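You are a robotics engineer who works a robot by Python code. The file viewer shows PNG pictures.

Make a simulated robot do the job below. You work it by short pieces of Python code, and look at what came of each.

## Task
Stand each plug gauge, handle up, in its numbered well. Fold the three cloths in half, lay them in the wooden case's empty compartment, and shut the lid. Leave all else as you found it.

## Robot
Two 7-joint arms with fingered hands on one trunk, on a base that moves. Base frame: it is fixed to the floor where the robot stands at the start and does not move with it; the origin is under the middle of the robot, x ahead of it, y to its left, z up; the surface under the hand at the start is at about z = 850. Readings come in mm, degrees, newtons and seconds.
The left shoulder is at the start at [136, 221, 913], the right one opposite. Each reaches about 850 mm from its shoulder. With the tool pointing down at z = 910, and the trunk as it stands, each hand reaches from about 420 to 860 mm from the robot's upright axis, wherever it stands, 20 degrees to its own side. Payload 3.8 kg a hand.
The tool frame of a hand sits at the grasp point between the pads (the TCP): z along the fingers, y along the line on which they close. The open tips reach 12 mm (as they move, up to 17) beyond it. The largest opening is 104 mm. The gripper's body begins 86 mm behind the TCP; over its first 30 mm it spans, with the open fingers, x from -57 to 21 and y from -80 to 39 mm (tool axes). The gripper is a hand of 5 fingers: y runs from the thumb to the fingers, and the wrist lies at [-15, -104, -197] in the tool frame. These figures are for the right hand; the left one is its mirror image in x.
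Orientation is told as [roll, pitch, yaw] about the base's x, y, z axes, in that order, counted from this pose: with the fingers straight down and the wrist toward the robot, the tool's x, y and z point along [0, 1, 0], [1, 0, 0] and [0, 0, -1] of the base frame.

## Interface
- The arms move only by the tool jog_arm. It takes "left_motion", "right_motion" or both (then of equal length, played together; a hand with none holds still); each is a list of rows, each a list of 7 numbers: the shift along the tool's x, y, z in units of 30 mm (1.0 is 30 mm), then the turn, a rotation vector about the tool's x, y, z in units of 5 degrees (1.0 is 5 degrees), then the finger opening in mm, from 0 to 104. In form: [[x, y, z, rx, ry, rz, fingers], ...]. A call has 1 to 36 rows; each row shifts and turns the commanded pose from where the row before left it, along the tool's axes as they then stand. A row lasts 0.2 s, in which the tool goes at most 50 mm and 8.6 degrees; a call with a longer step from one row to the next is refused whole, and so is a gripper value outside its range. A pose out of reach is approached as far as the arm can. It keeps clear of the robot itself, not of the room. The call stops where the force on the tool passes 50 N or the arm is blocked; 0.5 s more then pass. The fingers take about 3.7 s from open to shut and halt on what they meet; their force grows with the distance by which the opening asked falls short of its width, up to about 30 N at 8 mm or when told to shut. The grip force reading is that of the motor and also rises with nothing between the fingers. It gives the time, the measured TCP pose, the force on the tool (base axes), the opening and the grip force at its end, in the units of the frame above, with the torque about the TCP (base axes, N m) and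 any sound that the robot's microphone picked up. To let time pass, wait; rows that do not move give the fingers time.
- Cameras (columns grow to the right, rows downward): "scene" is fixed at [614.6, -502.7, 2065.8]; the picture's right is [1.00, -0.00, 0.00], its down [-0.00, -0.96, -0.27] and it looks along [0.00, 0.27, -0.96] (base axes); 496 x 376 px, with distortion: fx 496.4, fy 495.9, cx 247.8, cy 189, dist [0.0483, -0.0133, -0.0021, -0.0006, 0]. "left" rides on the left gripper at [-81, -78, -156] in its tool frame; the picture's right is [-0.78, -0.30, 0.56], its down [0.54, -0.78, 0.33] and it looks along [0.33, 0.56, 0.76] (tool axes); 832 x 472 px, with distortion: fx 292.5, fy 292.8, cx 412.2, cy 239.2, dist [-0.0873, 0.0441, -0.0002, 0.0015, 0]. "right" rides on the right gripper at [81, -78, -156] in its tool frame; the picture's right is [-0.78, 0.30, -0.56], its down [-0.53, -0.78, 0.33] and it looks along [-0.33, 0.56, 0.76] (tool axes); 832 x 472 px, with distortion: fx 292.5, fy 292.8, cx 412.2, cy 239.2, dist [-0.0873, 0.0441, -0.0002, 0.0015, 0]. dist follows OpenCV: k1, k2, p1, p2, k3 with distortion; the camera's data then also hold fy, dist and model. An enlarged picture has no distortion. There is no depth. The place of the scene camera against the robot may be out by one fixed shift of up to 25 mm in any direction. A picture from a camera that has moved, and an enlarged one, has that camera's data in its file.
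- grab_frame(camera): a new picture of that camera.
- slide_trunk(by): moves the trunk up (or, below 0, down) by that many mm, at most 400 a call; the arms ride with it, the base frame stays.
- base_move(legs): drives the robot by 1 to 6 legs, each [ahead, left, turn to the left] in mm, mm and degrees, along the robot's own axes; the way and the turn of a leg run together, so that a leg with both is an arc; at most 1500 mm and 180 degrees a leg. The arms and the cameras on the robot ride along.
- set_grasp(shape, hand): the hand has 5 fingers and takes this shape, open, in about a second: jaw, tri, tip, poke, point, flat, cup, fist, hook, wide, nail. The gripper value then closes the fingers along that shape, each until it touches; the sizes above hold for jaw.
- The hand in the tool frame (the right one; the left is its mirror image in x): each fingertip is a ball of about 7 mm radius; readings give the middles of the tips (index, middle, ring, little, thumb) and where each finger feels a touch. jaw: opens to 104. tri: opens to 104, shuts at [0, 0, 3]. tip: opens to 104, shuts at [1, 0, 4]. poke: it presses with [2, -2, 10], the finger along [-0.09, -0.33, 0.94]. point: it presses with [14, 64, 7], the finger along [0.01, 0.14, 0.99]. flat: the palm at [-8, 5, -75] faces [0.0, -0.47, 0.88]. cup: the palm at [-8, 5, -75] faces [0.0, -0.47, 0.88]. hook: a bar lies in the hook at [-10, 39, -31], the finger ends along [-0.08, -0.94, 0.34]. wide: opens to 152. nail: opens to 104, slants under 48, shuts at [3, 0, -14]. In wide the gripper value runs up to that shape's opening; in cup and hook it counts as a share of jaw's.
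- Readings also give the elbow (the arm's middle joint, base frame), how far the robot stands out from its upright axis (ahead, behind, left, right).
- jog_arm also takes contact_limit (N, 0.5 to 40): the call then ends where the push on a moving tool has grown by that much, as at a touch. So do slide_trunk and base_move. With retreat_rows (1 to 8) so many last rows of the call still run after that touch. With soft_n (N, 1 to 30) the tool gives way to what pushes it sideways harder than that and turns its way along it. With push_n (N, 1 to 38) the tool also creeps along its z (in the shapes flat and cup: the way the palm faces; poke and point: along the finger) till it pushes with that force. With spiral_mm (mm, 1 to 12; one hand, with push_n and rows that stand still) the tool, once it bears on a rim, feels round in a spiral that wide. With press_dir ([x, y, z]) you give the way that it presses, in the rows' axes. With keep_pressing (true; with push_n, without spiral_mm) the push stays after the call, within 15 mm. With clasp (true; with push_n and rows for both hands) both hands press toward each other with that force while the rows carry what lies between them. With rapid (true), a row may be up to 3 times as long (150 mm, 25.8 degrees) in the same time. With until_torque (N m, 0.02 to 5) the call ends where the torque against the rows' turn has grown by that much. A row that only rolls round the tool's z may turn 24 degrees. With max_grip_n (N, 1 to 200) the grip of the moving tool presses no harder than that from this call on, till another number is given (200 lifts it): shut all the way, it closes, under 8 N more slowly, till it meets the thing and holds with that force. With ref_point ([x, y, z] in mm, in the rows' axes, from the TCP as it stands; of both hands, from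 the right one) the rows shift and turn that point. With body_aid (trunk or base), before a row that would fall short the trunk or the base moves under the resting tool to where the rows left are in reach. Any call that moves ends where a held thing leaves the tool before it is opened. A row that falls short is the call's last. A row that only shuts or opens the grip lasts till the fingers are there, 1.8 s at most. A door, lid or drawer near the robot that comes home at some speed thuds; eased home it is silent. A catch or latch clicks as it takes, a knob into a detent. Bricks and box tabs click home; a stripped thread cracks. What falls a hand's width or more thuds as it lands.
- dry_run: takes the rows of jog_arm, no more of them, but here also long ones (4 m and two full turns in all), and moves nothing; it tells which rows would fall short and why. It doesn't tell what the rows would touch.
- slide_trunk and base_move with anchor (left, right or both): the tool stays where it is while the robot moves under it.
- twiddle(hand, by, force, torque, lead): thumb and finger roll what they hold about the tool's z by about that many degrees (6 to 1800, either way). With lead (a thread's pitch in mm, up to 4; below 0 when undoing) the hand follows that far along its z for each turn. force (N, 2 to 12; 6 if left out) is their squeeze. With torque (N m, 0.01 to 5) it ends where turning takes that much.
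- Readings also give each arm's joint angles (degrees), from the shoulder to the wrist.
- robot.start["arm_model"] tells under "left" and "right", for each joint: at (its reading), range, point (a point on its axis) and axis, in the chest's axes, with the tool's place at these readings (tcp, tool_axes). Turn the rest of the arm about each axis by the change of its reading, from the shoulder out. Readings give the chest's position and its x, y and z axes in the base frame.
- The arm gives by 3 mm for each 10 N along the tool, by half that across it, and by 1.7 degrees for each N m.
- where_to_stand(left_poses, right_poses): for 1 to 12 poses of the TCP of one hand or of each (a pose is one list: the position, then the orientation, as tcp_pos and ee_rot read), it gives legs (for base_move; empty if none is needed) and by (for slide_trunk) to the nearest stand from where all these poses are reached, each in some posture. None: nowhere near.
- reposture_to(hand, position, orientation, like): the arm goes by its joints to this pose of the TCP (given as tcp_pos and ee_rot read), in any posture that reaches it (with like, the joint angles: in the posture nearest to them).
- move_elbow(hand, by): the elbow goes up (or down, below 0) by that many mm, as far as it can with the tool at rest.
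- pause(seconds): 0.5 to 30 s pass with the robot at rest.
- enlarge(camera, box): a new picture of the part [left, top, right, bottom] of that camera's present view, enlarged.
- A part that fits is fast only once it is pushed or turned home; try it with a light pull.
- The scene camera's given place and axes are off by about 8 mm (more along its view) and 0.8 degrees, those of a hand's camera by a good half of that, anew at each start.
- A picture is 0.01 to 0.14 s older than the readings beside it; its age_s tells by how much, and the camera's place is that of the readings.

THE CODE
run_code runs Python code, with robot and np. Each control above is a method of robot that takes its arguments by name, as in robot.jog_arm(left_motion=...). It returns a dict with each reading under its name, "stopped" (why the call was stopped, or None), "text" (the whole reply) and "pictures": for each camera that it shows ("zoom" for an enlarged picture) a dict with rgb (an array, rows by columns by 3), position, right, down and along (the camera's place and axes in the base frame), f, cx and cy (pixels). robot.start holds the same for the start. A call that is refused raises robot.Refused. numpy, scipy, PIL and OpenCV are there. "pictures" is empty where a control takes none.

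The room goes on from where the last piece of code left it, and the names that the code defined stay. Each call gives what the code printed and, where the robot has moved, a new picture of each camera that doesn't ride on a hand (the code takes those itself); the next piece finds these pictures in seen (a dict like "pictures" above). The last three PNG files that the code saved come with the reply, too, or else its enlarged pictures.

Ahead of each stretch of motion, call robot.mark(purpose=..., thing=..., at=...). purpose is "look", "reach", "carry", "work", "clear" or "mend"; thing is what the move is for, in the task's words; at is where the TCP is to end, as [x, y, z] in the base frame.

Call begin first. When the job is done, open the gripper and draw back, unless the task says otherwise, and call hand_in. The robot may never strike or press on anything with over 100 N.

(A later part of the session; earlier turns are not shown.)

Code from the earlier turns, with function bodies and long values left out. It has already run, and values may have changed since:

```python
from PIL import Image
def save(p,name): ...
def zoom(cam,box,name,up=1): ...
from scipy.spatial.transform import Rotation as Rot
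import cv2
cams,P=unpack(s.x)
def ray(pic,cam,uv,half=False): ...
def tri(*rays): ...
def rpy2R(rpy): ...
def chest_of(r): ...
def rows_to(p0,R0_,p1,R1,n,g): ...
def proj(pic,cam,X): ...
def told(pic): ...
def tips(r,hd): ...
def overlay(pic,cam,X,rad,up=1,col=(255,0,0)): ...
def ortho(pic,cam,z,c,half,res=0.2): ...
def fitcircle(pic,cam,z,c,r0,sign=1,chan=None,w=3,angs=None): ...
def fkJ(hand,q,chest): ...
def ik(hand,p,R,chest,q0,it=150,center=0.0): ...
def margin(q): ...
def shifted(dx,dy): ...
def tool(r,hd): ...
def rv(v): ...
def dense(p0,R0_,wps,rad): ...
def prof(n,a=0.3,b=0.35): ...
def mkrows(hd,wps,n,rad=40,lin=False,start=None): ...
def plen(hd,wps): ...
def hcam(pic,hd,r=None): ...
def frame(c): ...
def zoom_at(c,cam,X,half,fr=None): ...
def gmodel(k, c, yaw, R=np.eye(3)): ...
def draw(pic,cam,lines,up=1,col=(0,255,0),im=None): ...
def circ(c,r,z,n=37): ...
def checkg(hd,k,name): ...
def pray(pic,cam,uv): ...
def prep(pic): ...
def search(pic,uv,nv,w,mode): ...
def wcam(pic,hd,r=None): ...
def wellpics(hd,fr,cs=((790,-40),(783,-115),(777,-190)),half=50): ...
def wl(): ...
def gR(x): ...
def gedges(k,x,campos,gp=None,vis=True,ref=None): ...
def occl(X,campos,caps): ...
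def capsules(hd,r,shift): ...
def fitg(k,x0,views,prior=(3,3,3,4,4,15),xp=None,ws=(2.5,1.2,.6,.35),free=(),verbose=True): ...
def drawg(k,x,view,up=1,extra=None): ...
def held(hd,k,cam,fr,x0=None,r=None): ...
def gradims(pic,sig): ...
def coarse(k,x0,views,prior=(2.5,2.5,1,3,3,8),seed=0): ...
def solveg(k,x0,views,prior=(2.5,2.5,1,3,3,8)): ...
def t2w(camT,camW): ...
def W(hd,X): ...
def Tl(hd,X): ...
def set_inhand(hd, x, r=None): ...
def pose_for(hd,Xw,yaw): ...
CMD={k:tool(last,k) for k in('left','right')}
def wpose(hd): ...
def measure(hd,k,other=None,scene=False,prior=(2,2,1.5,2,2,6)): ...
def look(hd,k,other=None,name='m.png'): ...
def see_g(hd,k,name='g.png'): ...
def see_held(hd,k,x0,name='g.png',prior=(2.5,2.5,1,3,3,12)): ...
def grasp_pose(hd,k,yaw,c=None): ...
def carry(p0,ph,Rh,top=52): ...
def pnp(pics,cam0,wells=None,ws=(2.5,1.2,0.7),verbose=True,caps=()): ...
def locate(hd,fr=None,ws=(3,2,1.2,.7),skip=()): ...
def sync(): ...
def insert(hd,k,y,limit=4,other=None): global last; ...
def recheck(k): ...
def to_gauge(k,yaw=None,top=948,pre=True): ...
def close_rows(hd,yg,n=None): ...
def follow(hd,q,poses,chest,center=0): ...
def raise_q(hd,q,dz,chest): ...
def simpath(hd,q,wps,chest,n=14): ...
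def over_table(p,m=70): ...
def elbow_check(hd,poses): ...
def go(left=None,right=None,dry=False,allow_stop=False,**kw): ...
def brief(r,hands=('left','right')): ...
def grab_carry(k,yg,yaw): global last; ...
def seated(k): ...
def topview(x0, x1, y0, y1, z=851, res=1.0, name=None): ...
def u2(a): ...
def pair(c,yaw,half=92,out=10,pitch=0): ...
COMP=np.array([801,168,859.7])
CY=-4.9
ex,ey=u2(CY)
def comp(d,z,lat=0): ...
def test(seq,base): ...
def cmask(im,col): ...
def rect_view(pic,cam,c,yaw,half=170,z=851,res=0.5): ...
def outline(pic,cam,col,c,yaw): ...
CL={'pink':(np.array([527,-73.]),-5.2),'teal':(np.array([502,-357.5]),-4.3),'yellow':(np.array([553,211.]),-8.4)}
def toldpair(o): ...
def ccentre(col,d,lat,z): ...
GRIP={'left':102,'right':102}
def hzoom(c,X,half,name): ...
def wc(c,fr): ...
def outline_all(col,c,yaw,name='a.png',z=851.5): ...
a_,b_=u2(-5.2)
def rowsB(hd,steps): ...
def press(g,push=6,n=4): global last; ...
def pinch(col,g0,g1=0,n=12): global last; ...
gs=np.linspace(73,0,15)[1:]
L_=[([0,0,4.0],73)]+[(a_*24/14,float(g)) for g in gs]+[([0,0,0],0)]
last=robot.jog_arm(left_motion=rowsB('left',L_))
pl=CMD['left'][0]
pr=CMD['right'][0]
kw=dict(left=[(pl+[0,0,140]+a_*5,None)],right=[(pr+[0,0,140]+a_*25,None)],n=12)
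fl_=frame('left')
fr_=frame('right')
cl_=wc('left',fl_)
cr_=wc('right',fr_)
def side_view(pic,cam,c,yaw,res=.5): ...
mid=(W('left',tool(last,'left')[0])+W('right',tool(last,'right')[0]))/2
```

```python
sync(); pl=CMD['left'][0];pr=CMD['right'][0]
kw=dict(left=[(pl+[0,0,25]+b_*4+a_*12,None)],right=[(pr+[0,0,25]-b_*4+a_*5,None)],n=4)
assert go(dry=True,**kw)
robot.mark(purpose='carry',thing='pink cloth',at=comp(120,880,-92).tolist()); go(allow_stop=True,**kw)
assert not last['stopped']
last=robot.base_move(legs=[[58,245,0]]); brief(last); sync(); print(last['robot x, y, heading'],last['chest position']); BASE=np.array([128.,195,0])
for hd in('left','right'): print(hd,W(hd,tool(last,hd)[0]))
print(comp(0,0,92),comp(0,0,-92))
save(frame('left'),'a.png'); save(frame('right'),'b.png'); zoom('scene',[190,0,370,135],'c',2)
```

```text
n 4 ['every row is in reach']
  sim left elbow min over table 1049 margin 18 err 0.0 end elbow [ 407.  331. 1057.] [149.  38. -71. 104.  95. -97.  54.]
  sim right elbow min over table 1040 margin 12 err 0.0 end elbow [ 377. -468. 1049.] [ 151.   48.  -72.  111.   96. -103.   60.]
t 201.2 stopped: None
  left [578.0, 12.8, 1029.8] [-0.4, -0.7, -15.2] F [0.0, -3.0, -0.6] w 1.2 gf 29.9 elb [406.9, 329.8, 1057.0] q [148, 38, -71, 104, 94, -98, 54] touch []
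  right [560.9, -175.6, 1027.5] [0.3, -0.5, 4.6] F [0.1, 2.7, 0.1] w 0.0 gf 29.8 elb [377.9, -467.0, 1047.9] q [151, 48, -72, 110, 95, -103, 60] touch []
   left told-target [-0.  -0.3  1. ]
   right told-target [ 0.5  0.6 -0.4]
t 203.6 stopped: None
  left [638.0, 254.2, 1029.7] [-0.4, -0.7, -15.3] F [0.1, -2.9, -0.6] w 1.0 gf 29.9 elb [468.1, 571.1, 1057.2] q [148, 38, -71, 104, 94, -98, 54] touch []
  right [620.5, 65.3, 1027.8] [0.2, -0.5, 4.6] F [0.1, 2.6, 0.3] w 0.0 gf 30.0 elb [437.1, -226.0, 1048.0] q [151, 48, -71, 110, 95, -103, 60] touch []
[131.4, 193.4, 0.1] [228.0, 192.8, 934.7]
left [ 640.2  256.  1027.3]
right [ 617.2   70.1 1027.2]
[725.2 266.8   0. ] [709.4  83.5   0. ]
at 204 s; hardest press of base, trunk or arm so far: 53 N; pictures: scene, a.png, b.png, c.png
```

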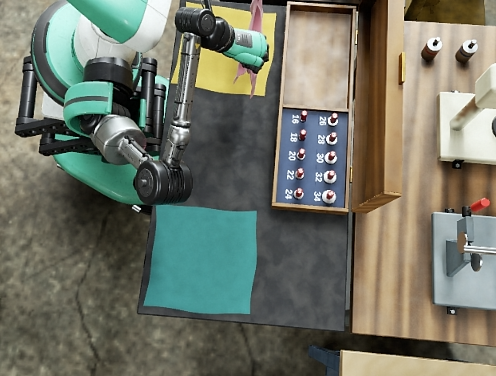

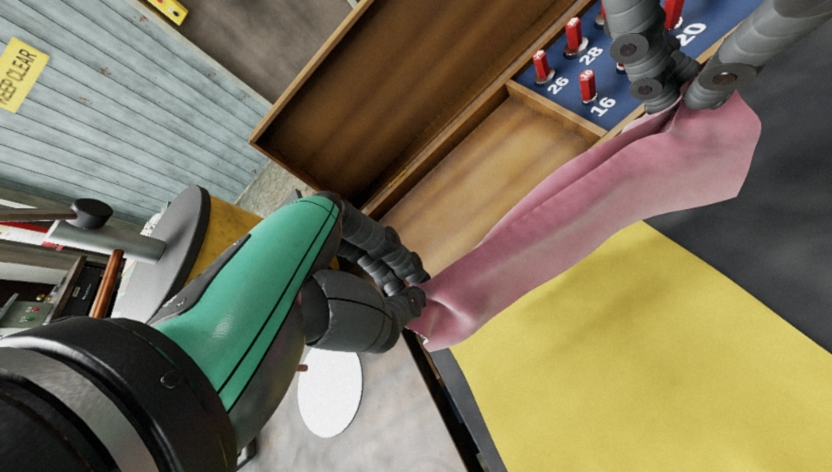

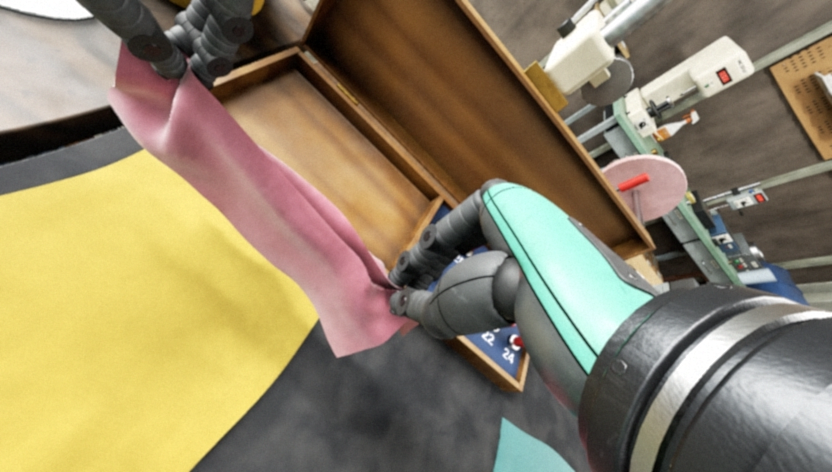

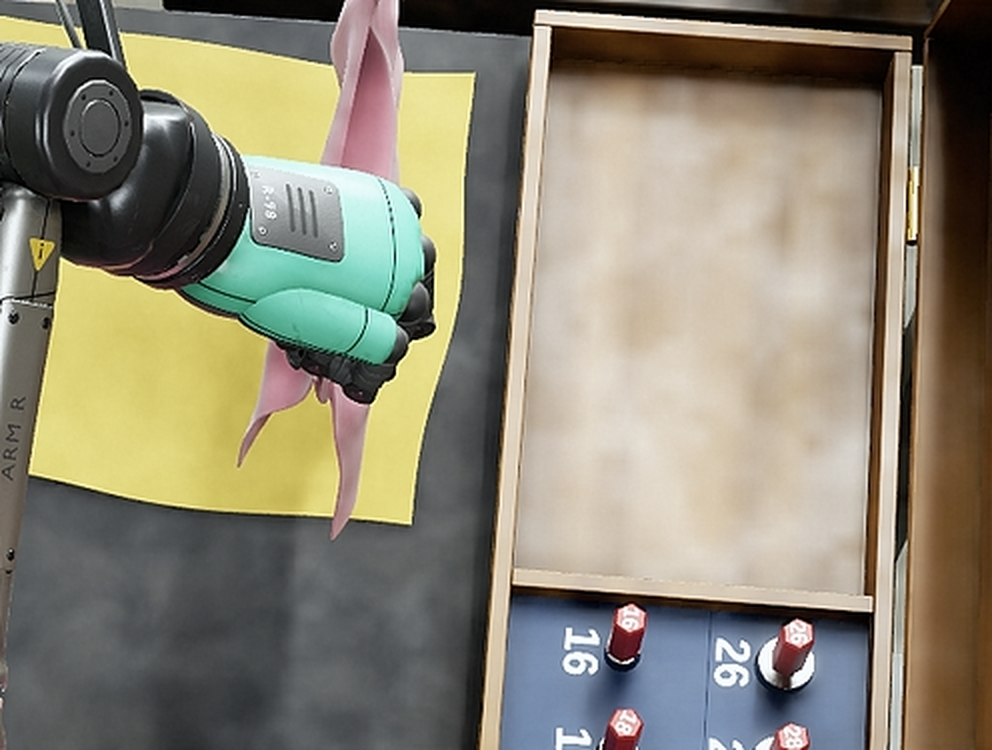

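```python
def cp(hd,d,z,lat,out=10,pitch=0):
    s=1 if hd=='left' else -1
    return (Tl(hd,comp(d,z,lat)),Rot.from_rotvec(ey*np.radians(pitch)).as_matrix()@rpy2R([0,0,CY-s*out]))
def cwps(pts,latl,latr):
    return dict(left=[cp('left',d,z,latl) for d,z in pts],right=[cp('right',d,z,latr) for d,z in pts])
kw=dict(**cwps([(-25,995),(25,945),(85,903)],100,-83),rad=40,v=16)
assert go(dry=True,**kw)
robot.mark(purpose='carry',thing='pink cloth',at=comp(120,880,-84).tolist()); go(allow_stop=True,**kw)
def compview(name='a.png',z=862,hands=('left','right'),half=165):
    ims=[]; zs=zoom_at('scene',cams['S'],COMP,165)
    views=[(zs,cams['S'])]+[(f,wc(h_,f)) for h_,f in[(h_,frame(h_)) for h_ in hands]]
    gd=np.arange(-70,200,.5); gl=np.arange(half,-half,-.5); A,B=np.meshgrid(gd,gl); X=np.r_[COMP[:2],z]+(A.reshape(-1,1)-84)*ex+B.reshape(-1,1)*ey
    for pic,cam in views:
        uv=proj(pic,cam,X)[0].reshape(*A.shape,2).astype(np.float32); im=cv2.remap(pic['rgb'],uv[...,0],uv[...,1],cv2.INTER_CUBIC)
        for d in range(-50,200,25):
            u=int((d+70)*2); im[::8,u]=(0,255,0); cv2.putText(im,str(d),(u+1,12),0,.35,(0,255,0))
        for l in range(-150,151,50):
            v=int((half-l)*2); im[v,::8]=(0,255,0); cv2.putText(im,str(l),(1,v-2),0,.35,(0,255,0))
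        ims.append(im)
    Image.fromarray(np.hstack(ims)).save(name); return views
compview(z=880); save(frame('left'),'b.png'); save(frame('right'),'c.png')
```

```text
n 15 ['every row is in reach']
  sim left elbow min over table 9999 margin 18 err 0.1 end elbow [513. 546. 996.] [133.  33. -82.  85.  79. -79.  39.]
  sim right elbow min over table 999 margin 12 err 0.1 end elbow [ 498. -186.  999.] [135.  38. -84.  91.  77. -82.  48.]
t 207.9 stopped: None
  left [809.2, 264.4, 906.4] [-0.3, -0.1, -14.9] F [0.3, -1.3, -0.3] w 1.0 gf 29.8 elb [513.9, 546.2, 994.1] q [132, 33, -81, 85, 79, -79, 39] touch []
  right [798.3, 79.6, 904.9] [0.1, -0.2, 5.1] F [0.1, 1.3, 0.0] w 0.0 gf 29.8 elb [498.0, -187.0, 996.0] q [134, 38, -83, 91, 77, -83, 48] touch []
   left told-target [ 0.2 -0.7  0.6]
   right told-target [-0.6 -0.9  0.6]
at 211 s; hardest press of base, trunk or arm so far: 53 N; pictures: scene, a.png, b.png, c.png
```

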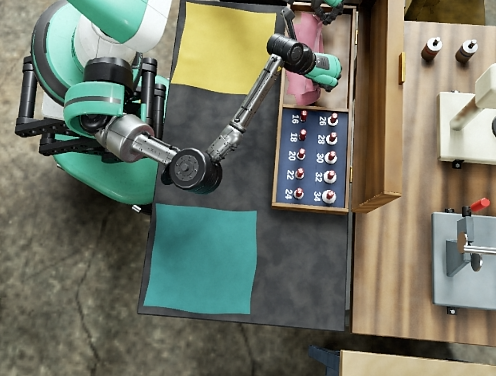

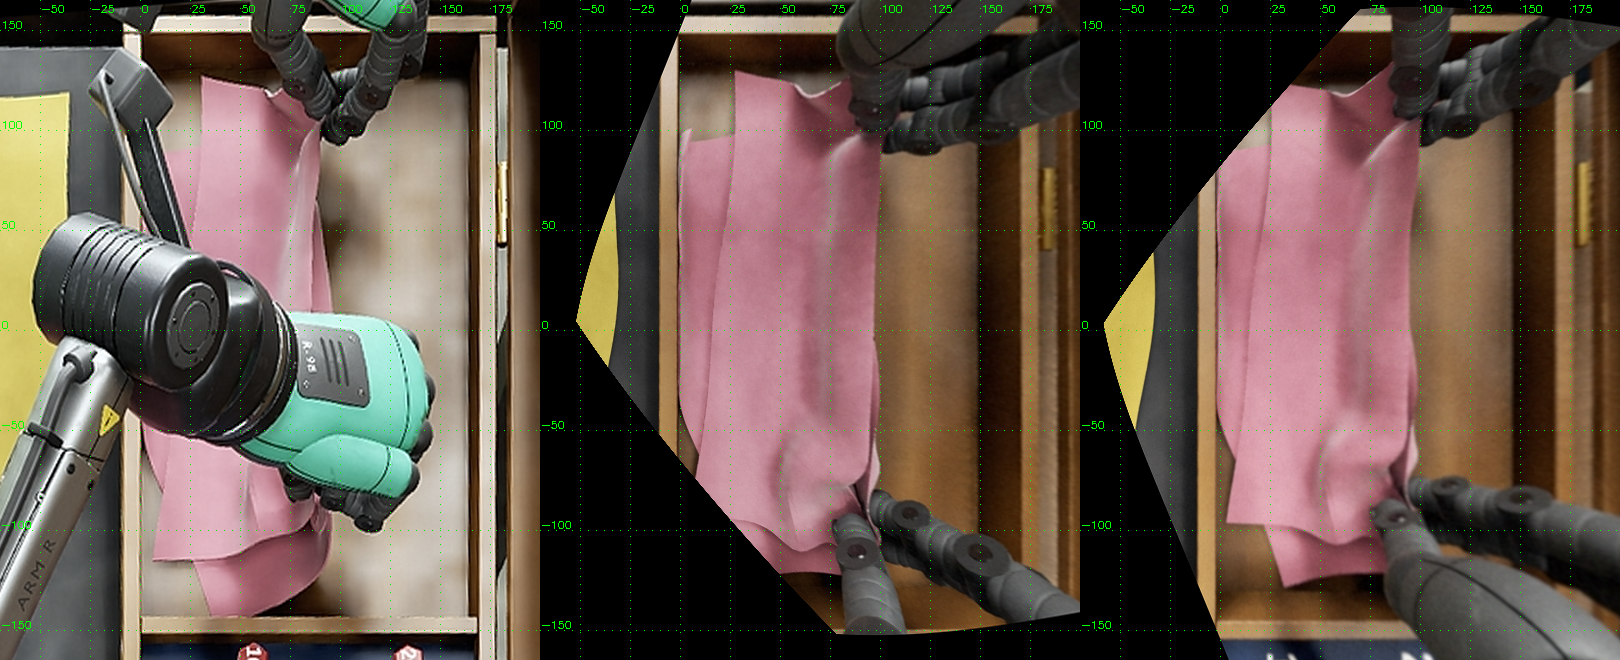

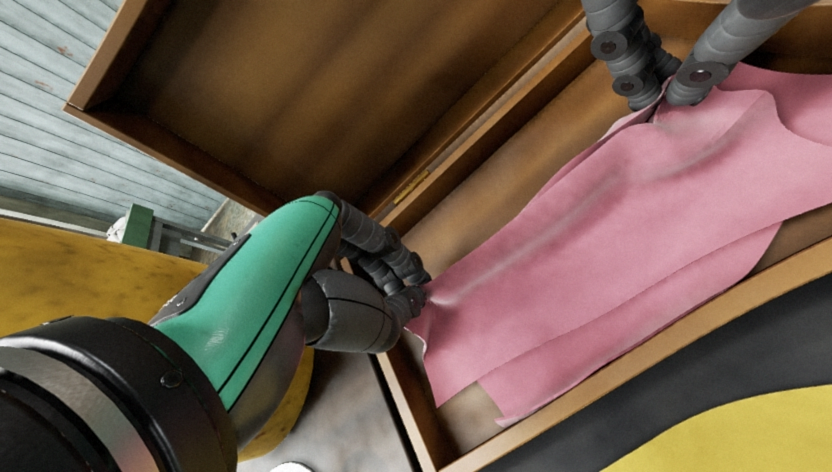

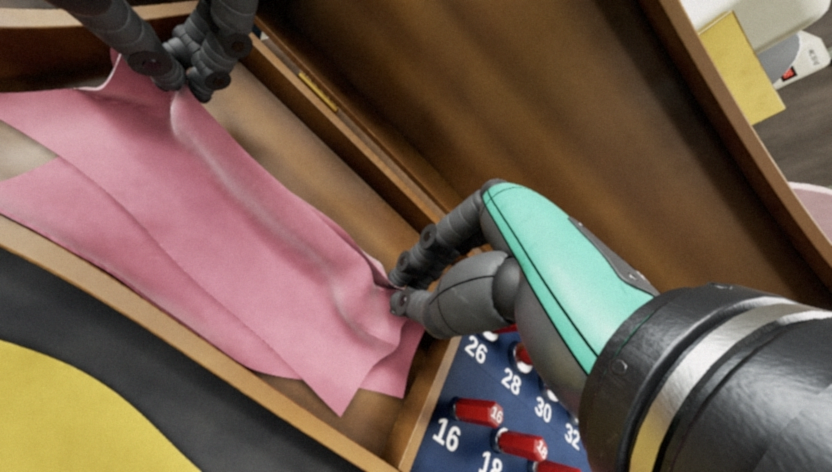

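```python
kw=dict(left=[cp('left',112,884,98),cp('left',124,879,98)],right=[cp('right',100,884,-83),cp('right',108,879,-83)],n=6,rad=10)
assert go(dry=True,**kw); go(allow_stop=True,**kw); assert not last['stopped']
robot.mark(purpose='clear',thing='pink cloth',at=comp(140,905,98).tolist())
kw=dict(left=[(*cp('left',134,882,98),26),(*cp('left',144,903,98),None)],pre={'left':18},n=6,rad=8)
go(allow_stop=True,**kw)
compview(z=864); save(frame('left'),'b.png'); save(frame('right'),'c.png')
```

```text
n 6 ['every row is in reach']
  sim left elbow min over table 9999 margin 36 err 0.1 end elbow [527. 523. 985.] [130.  28. -83.  76.  78. -75.  35.]
  sim right elbow min over table 986 margin 32 err 0.0 end elbow [ 506. -179.  986.] [131.  37. -84.  87.  75. -80.  47.]
t 216.5 stopped: None
  left [847.4, 258.7, 882.6] [0.1, 0.2, -14.8] F [0.2, -0.8, -0.3] w 0.8 gf 29.9 elb [527.0, 522.1, 985.2] q [130, 28, -82, 76, 77, -76, 35] touch []
  right [821.8, 77.9, 881.4] [0.1, -0.1, 5.0] F [-0.1, 0.9, 0.5] w 0.0 gf 29.8 elb [504.1, -180.1, 989.1] q [132, 37, -85, 88, 75, -79, 47] touch []
   left told-target [-0.4 -0.9  0.5]
   right told-target [ 0.  -0.6  1.1]
t 219.1 stopped: None
  left [867.5, 257.2, 907.1] [0.1, 0.1, -14.8] F [0.3, 0.1, -0.4] w 26.0 gf 0.2 elb [533.1, 499.0, 995.1] q [131, 23, -81, 66, 78, -77, 30] touch []
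   left told-target [-0.  -0.5  0.9]
at 219 s; hardest press of base, trunk or arm so far: 53 N; pictures: scene, a.png, b.png, c.png
```

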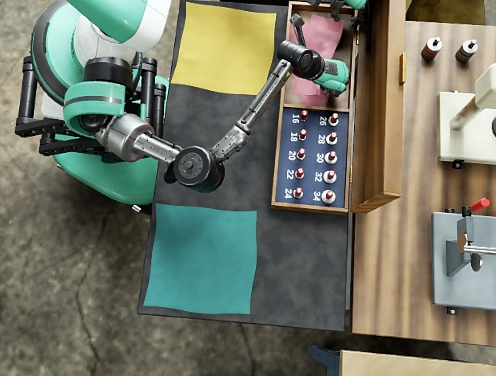

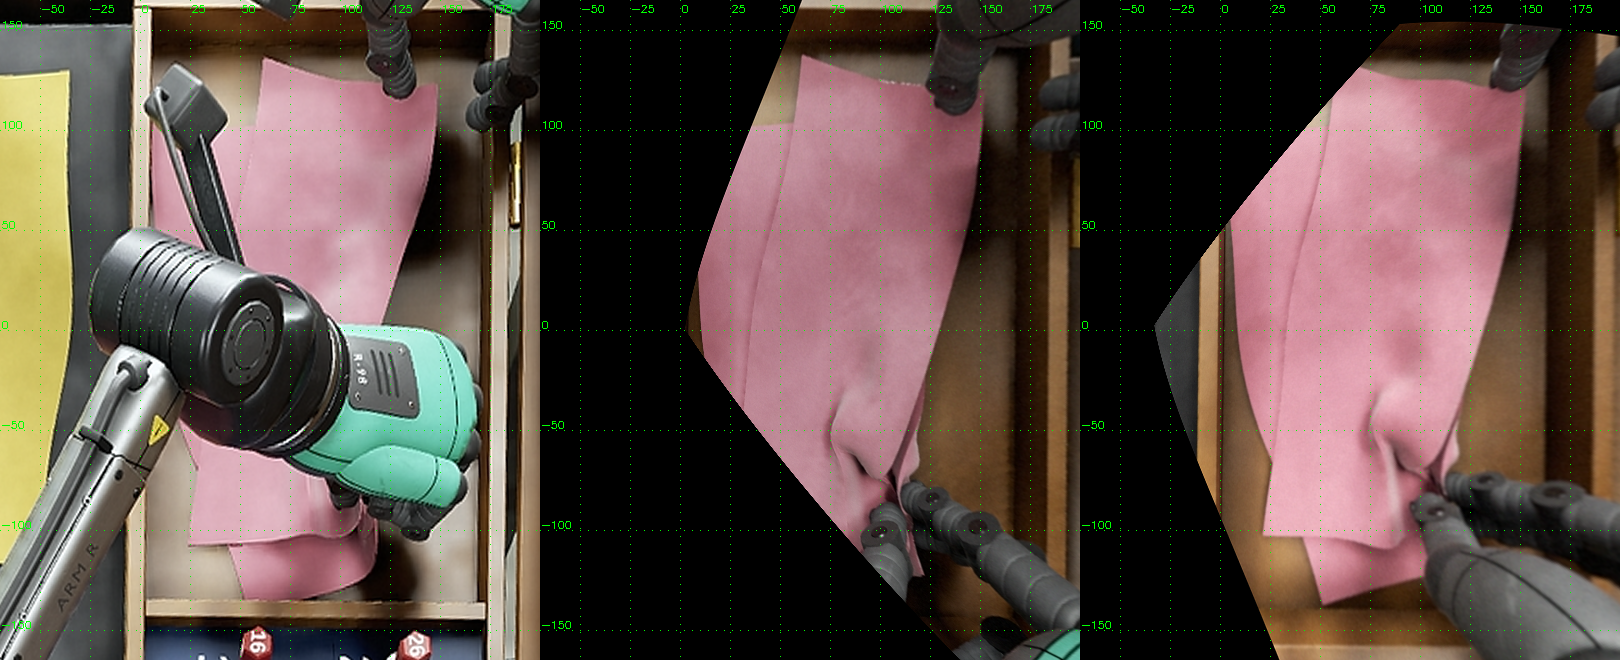

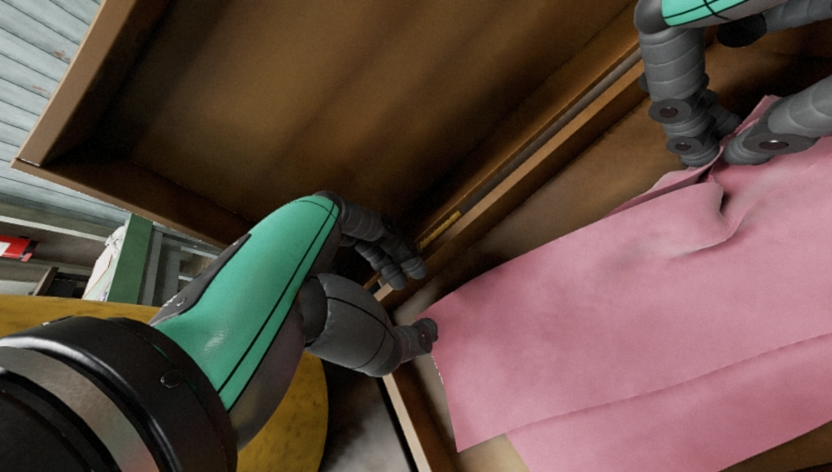

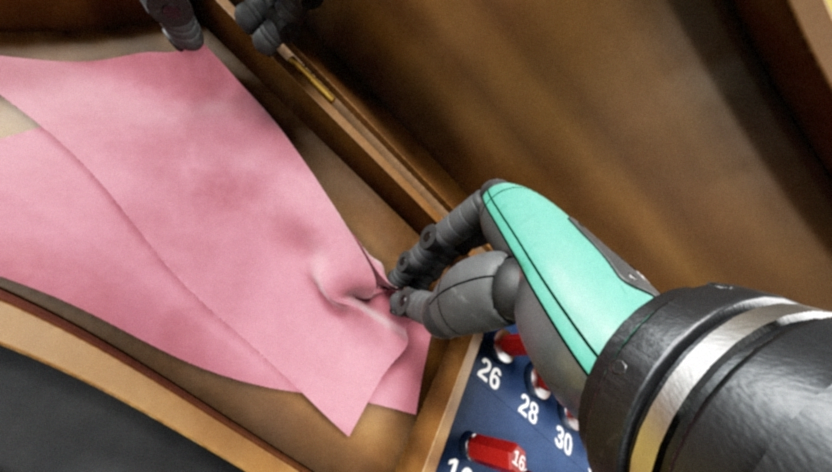

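```python
def finger_pose(hd,d,lat,z,g=96,pitch=3,out=10):
    p,R=cp(hd,d,z,lat,out,pitch); return p-R@np.array([0,g/2+6.5,11]),R    # z: height of the pads' underside
pA,RA=finger_pose('left',76,115,870)
kw=dict(left=[(pA+[0,0,36],RA,96),(pA,None)],n=14,rad=15)
assert go(dry=True,**kw)
robot.mark(purpose='mend',thing='pink cloth (draw the top layer even)',at=pA.tolist()); go(**kw)
last=robot.jog_arm(left_motion=[[0]*6+[96]]*4,push_n=3.5); brief(last,('left',)); print(last['left_wrist_torque'],W('left',tips(last,'left')[0]),W('left',tips(last,'left')[4])); sync()
compview(z=864)
```

```text
n 14 ['every row is in reach']
  sim left elbow min over table 9999 margin 29 err 0.1 end elbow [487. 592. 981.] [130.  43. -79. 101.  81. -83.  44.]
t 222.3 stopped: None
  left [749.4, 294.6, 887.0] [-0.6, 2.7, -14.7] F [0.6, 0.0, -0.3] w 96.7 gf 0.0 elb [486.1, 593.1, 984.1] q [132, 43, -80, 101, 82, -83, 44] touch []
   left told-target [-0.2 -0.3  0.4]
t 223.5 stopped: None
  left [749.4, 294.4, 881.2] [-0.6, 2.8, -14.7] F [0.4, 0.2, -0.2] w 96.7 gf 0.1 elb [486.1, 593.9, 980.9] q [132, 44, -81, 102, 81, -82, 45] touch []
[-0.03, 0.05, -0.03] [801.1 274.2 871.4] [696.  310.1 878.3]
at 224 s; hardest press of base, trunk or arm so far: 53 N; pictures: scene, a.png
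```

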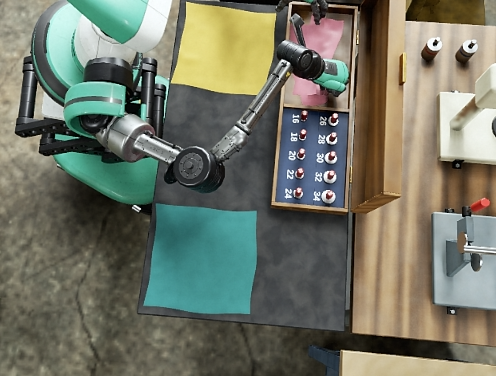

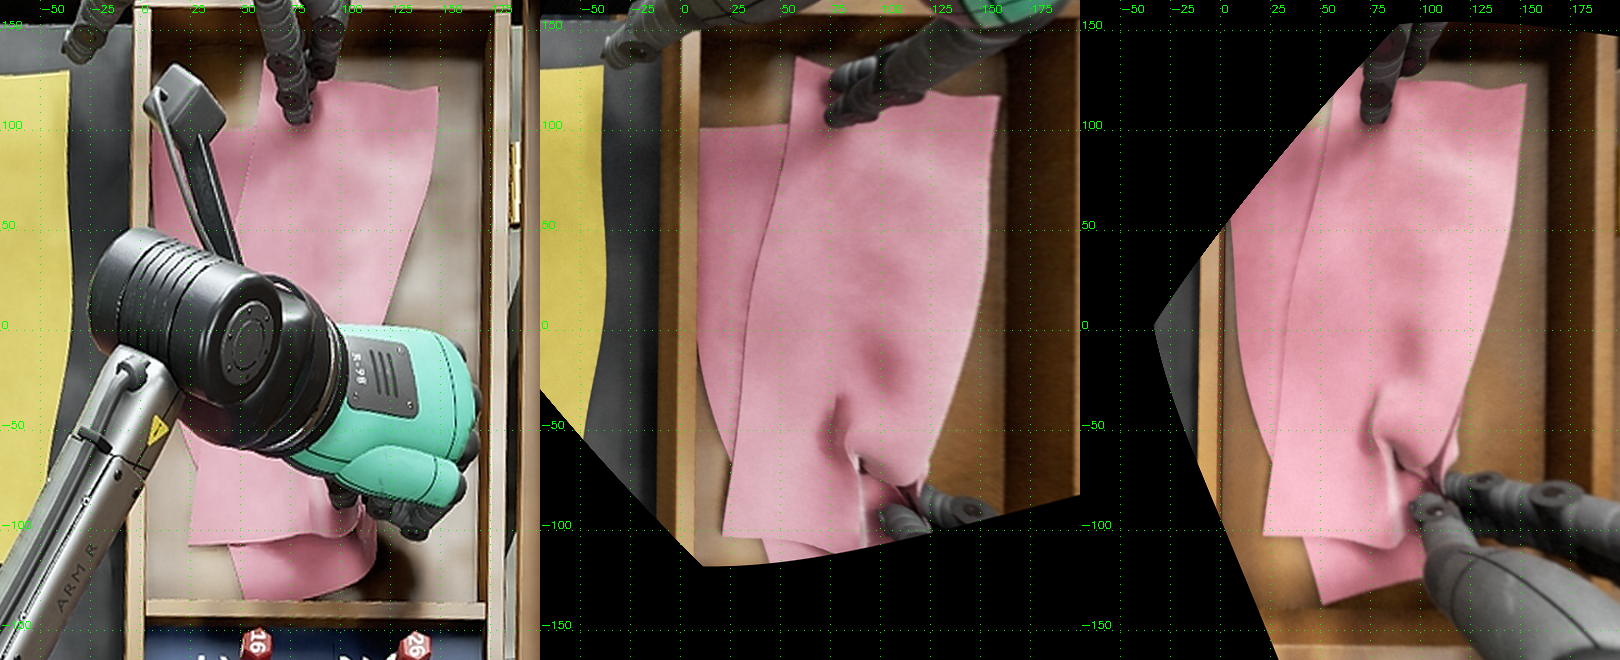

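```python
def wipe(hd,vec,n,push=3.5,lead=0,g=None):
    global last
    sync(); R=CMD[hd][1]; g=GRIP[hd] if g is None else g
    rows=[[0]*6+[g]]*lead+[[float(v) for v in R.T@np.array(vec)/n/30]+[0,0,0,g]]*n
    last=robot.jog_arm(**{hd+'_motion':rows},push_n=push); sync(); brief(last,(hd,))
wipe('left',-28*ex-14*ey,7,lead=3)
compview(z=864)
```

```text
t 225.9 stopped: None
  left [719.9, 283.3, 878.7] [-0.5, 2.3, -14.6] F [1.4, 0.4, 3.1] w 95.9 gf 0.0 elb [480.9, 600.1, 980.0] q [132, 45, -80, 108, 81, -84, 50] touch []
at 226 s; hardest press of base, trunk or arm so far: 53 N; pictures: scene, a.png
```

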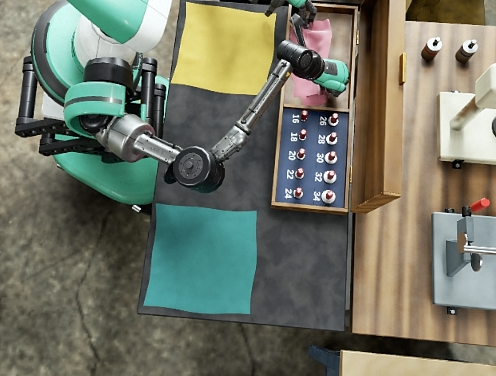

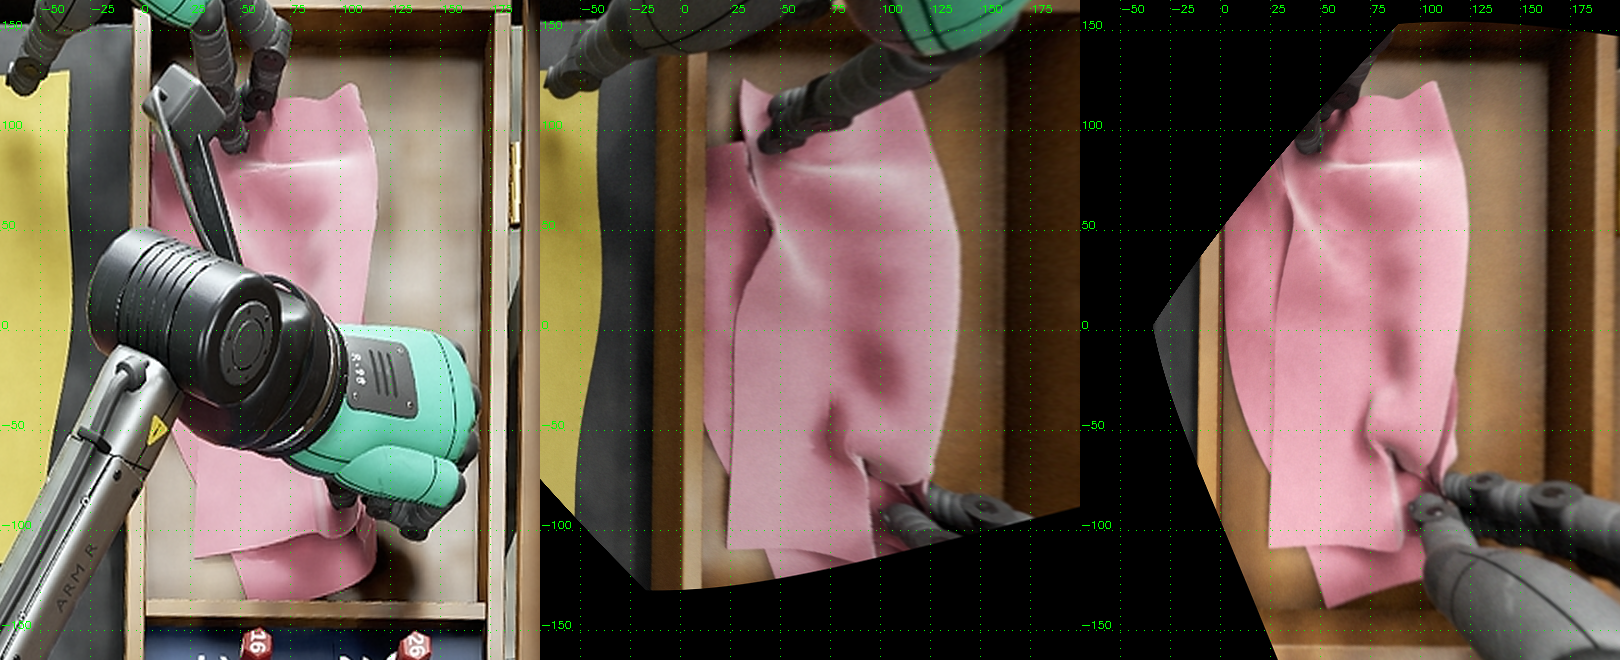

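```python
hzoom('right',comp(50,865,70),75,'a.png'); hzoom('left',comp(55,865,70),75,'b.png')
z=zoom_at('scene',cams['S'],comp(60,865,70),75); Image.fromarray(z['rgb']).resize((992,750),Image.LANCZOS).save('c.png')
```

```text
at 226 s; hardest press of base, trunk or arm so far: 53 N; pictures: a.png, b.png, c.png
```

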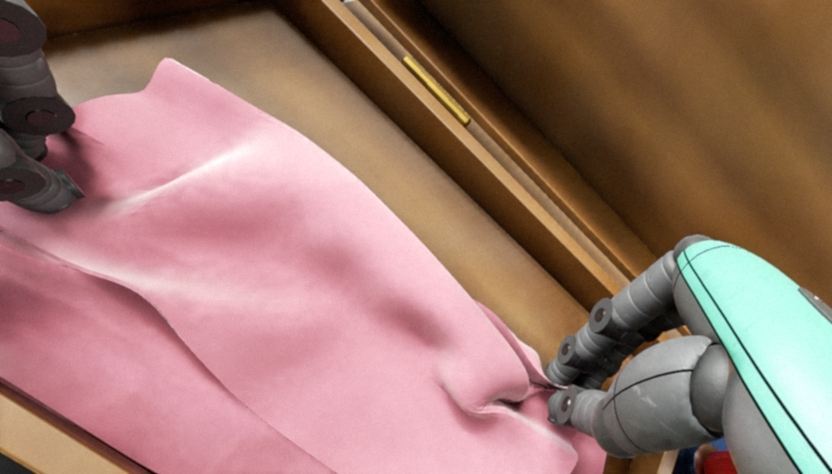

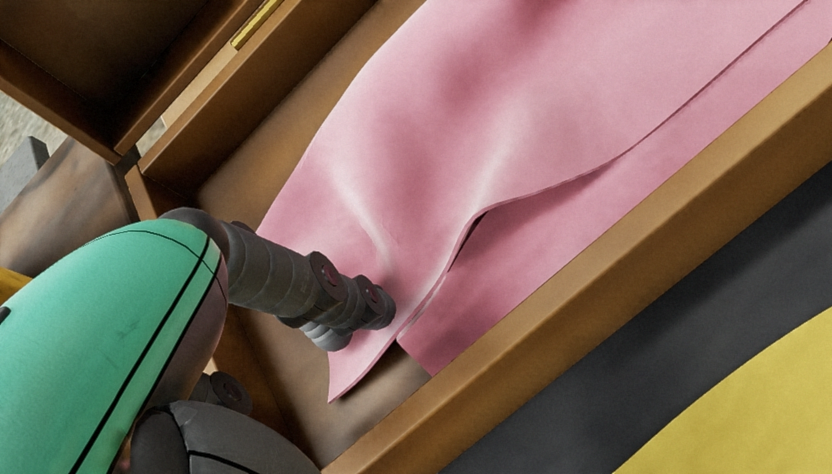

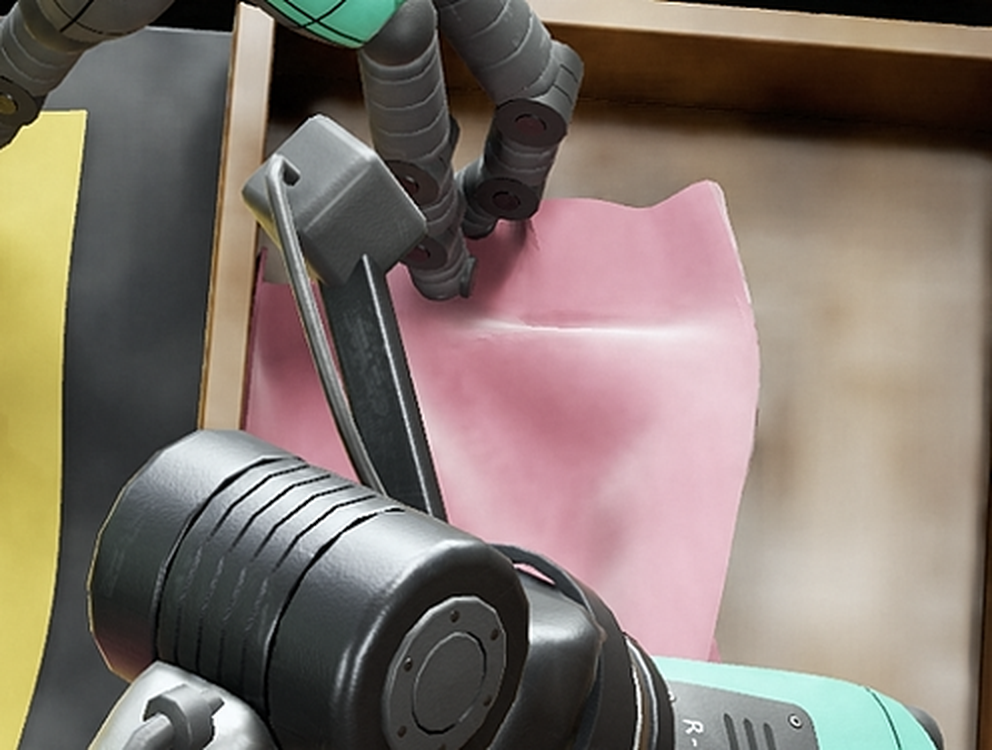

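```python
wipe('left',30*ex+14*ey,7)
compview(z=864); hzoom('left',comp(65,865,90),75,'b.png'); hzoom('right',comp(70,865,70),75,'c.png');
```

```text
t 228.3 stopped: None
  left [750.0, 294.3, 879.1] [-0.6, 2.3, -14.8] F [-0.4, 0.1, 3.5] w 96.9 gf 0.0 elb [487.0, 595.0, 976.0] q [130, 44, -80, 102, 80, -82, 45] touch []
at 229 s; hardest press of base, trunk or arm so far: 53 N; pictures: scene, a.png, b.png, c.png
```

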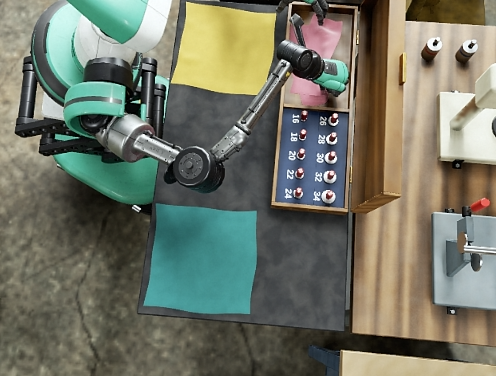

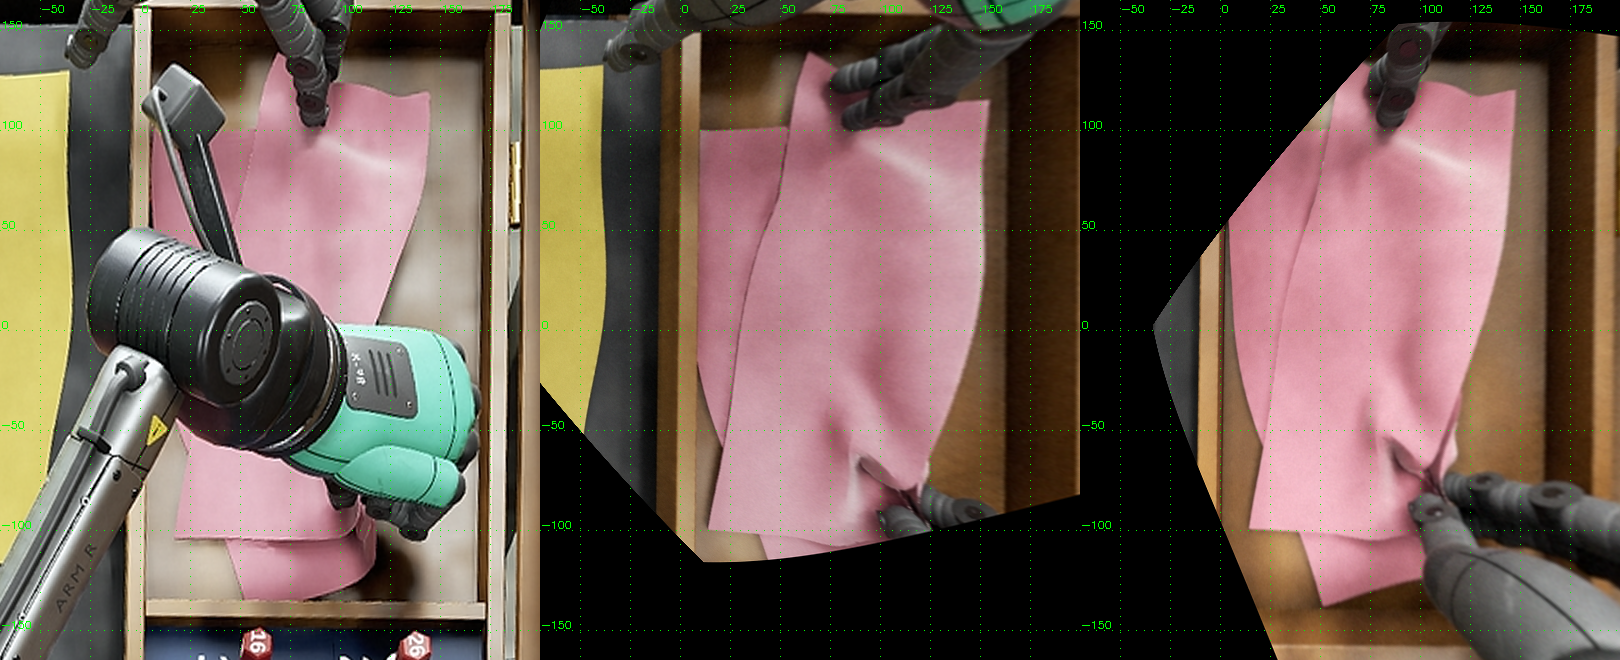

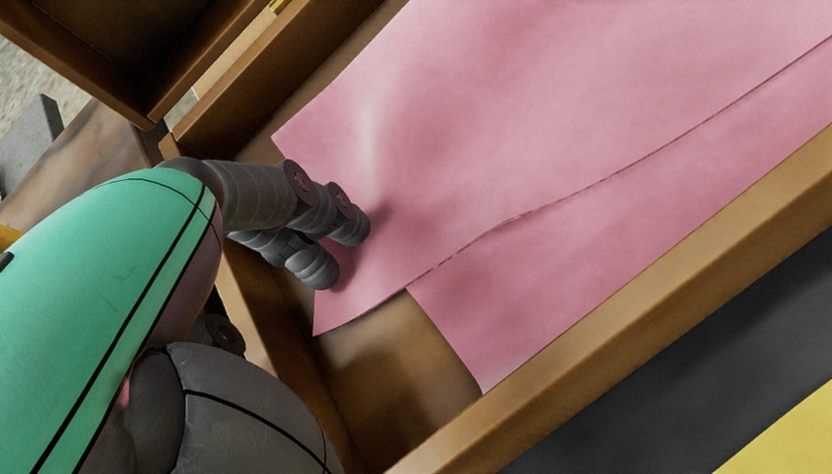

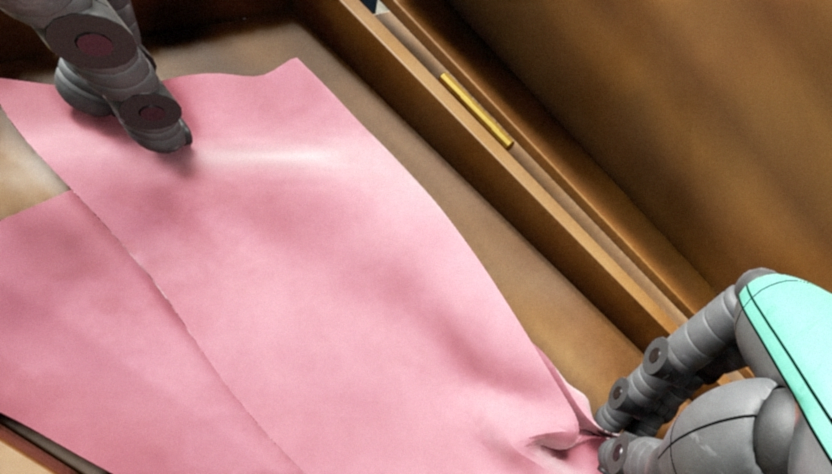

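```python
robot.mark(purpose='mend',thing='pink cloth (free its top corners)',at=comp(140,897,-79).tolist())
kw=dict(right=[cp('right',140,895,-79)],n=6); assert go(dry=True,**kw); go(allow_stop=True,**kw)
pl=CMD['left'][0]
kw=dict(right=[(*cp('right',136,912,-79),30),(*cp('right',95,915,-85),None)],left=[(pl+[0,0,32],None),(*cp('left',70,915,120),30)],pre={'right':20},n=12,rad=12)
assert go(dry=True,**kw); go(allow_stop=True,**kw)
compview(z=862); hzoom('left',comp(85,862,105),55,'b.png'); hzoom('right',comp(85,862,-90),55,'c.png');
```

```text
n 6 ['every row is in reach']
  sim right elbow min over table 987 margin 36 err 0.1 end elbow [ 517. -154.  994.] [133.  31. -85.  76.  76. -79.  41.]
t 230.4 stopped: None
  right [853.9, 79.4, 896.4] [0.1, -0.2, 5.1] F [-0.6, 0.0, -0.2] w 0.0 gf 30.0 elb [518.0, -154.0, 991.9] q [132, 31, -84, 76, 76, -79, 41] touch []
   right told-target [-0.1  0.   0.2]
n 12 ['every row is in reach']
  sim left elbow min over table 9999 margin 30 err 0.1 end elbow [504. 563. 993.] [133.  36. -79.  88.  80. -82.  38.]
  sim right elbow min over table 993 margin 32 err 0.1 end elbow [ 502. -179. 1000.] [135.  36. -82.  87.  77. -83.  46.]
t 234.1 stopped: None
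  left [796.7, 285.9, 915.5] [0.0, 0.6, -14.9] F [0.3, 0.2, -0.3] w 30.6 gf 0.0 elb [505.8, 560.9, 989.9] q [132, 36, -78, 88, 80, -83, 38] touch []
  right [809.2, 77.7, 915.9] [0.1, 0.2, 5.0] F [-0.3, 0.1, 0.3] w 29.6 gf 0.0 elb [501.9, -178.1, 1000.9] q [135, 36, -83, 87, 78, -83, 46] touch []
   left told-target [ 0.9 -0.4 -2.3]
   right told-target [ 0.5  0.2 -0.4]
at 234 s; hardest press of base, trunk or arm so far: 53 N; pictures: scene, a.png, b.png, c.png
```

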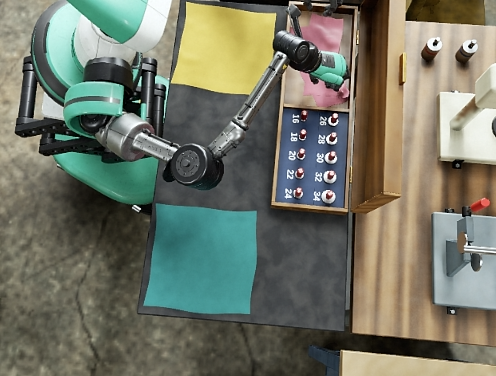

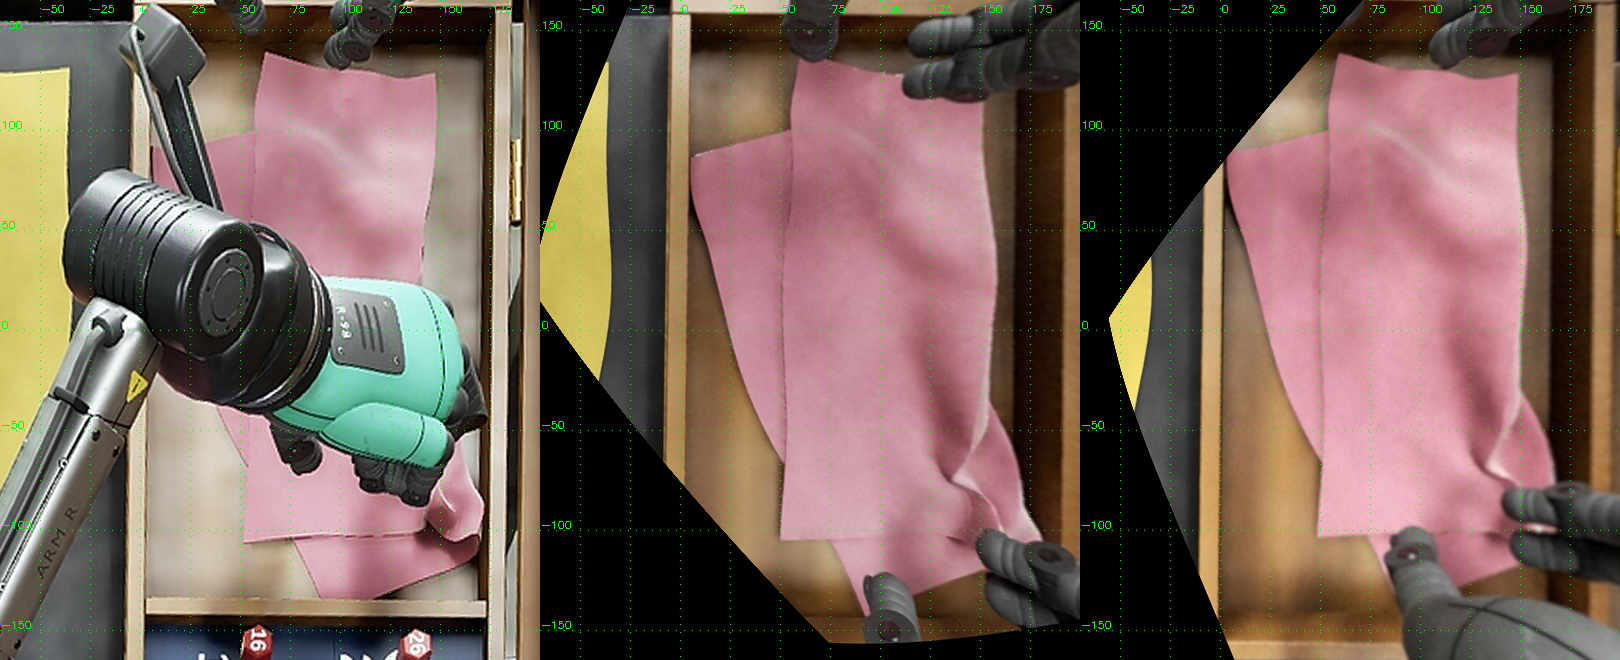

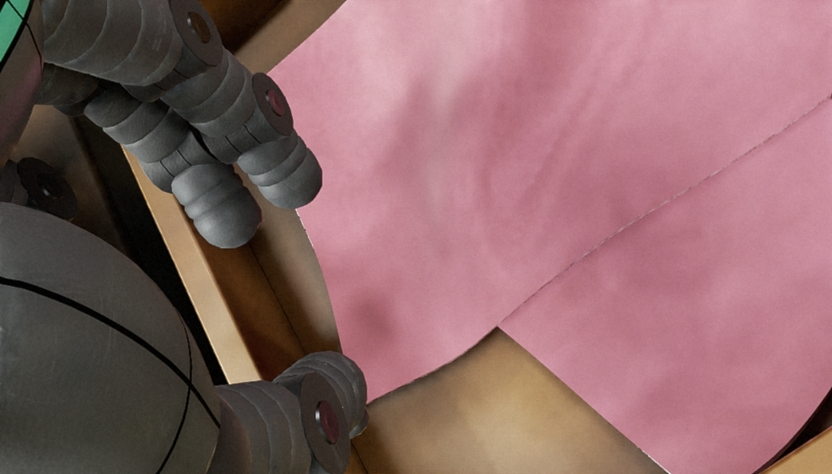

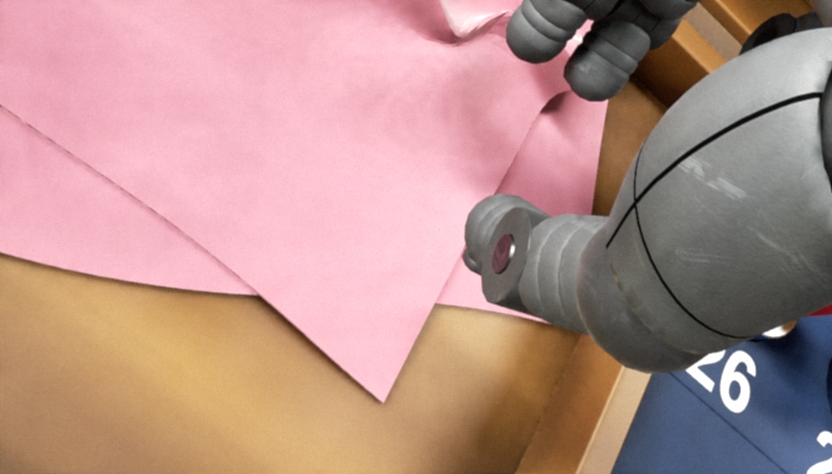

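```python
for hd in('left','right'):
    try: locate(hd)
    except Exception as e: print(hd,e)
    p=tool(last,hd)[0]; print(hd,W(hd,p)-p)
sync()
tl=cp('left',73.5,877,123,out=4,pitch=-1.5); tr=cp('right',66,877.5,-95,out=9,pitch=-3)
kw=dict(left=[(tl[0]+[0,0,15],tl[1]),(tl[0],None)],right=[(tr[0]+[0,0,15],tr[1]),(tr[0],None)],n=7,rad=10)
assert go(dry=True,**kw)
robot.mark(purpose='mend',thing='pink cloth (pinch its top corners)',at=tr[0].tolist()); go(**kw)
press(30,6,5); sync()
compview(z=862); hzoom('left',comp(70,864,120),35,'b.png'); hzoom('right',comp(65,864,-95),35,'c.png');
```

```text
left need at least one array to concatenate
left [ 1.3  2.4 -3.5]
pnp [-0.57, -2.02, 1.24, 0.13, -0.05, 0.67] n [0, 0, 0] [542, 587, 447] med mm 0.059
right [-2.8  4.9  0.8]
n 7 ['every row is in reach']
  sim left elbow min over table 9999 margin 33 err 0.1 end elbow [504. 571. 977.] [129.  38. -81.  94.  73. -80.  47.]
  sim right elbow min over table 984 margin 32 err 0.1 end elbow [ 484. -211.  984.] [132.  44. -84. 102.  72. -81.  55.]
t 235.9 stopped: None
  left [799.8, 289.6, 879.8] [0.4, -1.5, -9.1] F [0.5, 0.2, -0.2] w 30.6 gf 0.0 elb [502.2, 572.2, 981.0] q [130, 38, -82, 94, 74, -80, 48] touch []
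  right [778.9, 72.1, 878.4] [-0.4, -2.8, 4.2] F [-0.8, -0.1, 0.3] w 29.6 gf 0.0 elb [483.0, -211.1, 986.1] q [133, 44, -85, 102, 73, -80, 55] touch []
   left told-target [-0.   0.5 -0.1]
   right told-target [0.5 0.6 0.8]
t 237.3 stopped: None
  left [799.5, 289.3, 877.1] [0.2, -2.2, -9.1] F [1.0, 0.1, 7.4] w 30.0 gf 0.0 elb [501.9, 573.0, 978.0] q [130, 39, -82, 94, 73, -79, 48] touch []
  right [777.9, 70.9, 873.5] [-0.3, -2.9, 4.2] F [-0.3, -0.4, 8.4] w 29.4 gf 0.0 elb [482.9, -212.1, 983.1] q [132, 44, -85, 102, 72, -80, 55] touch [0, 0, 0, 0, 1]
[-0.12, -0.14, -0.01] [0.0, 0.15, 0.01]
at 241 s; hardest press of base, trunk or arm so far: 53 N; pictures: scene, a.png, b.png, c.png
```

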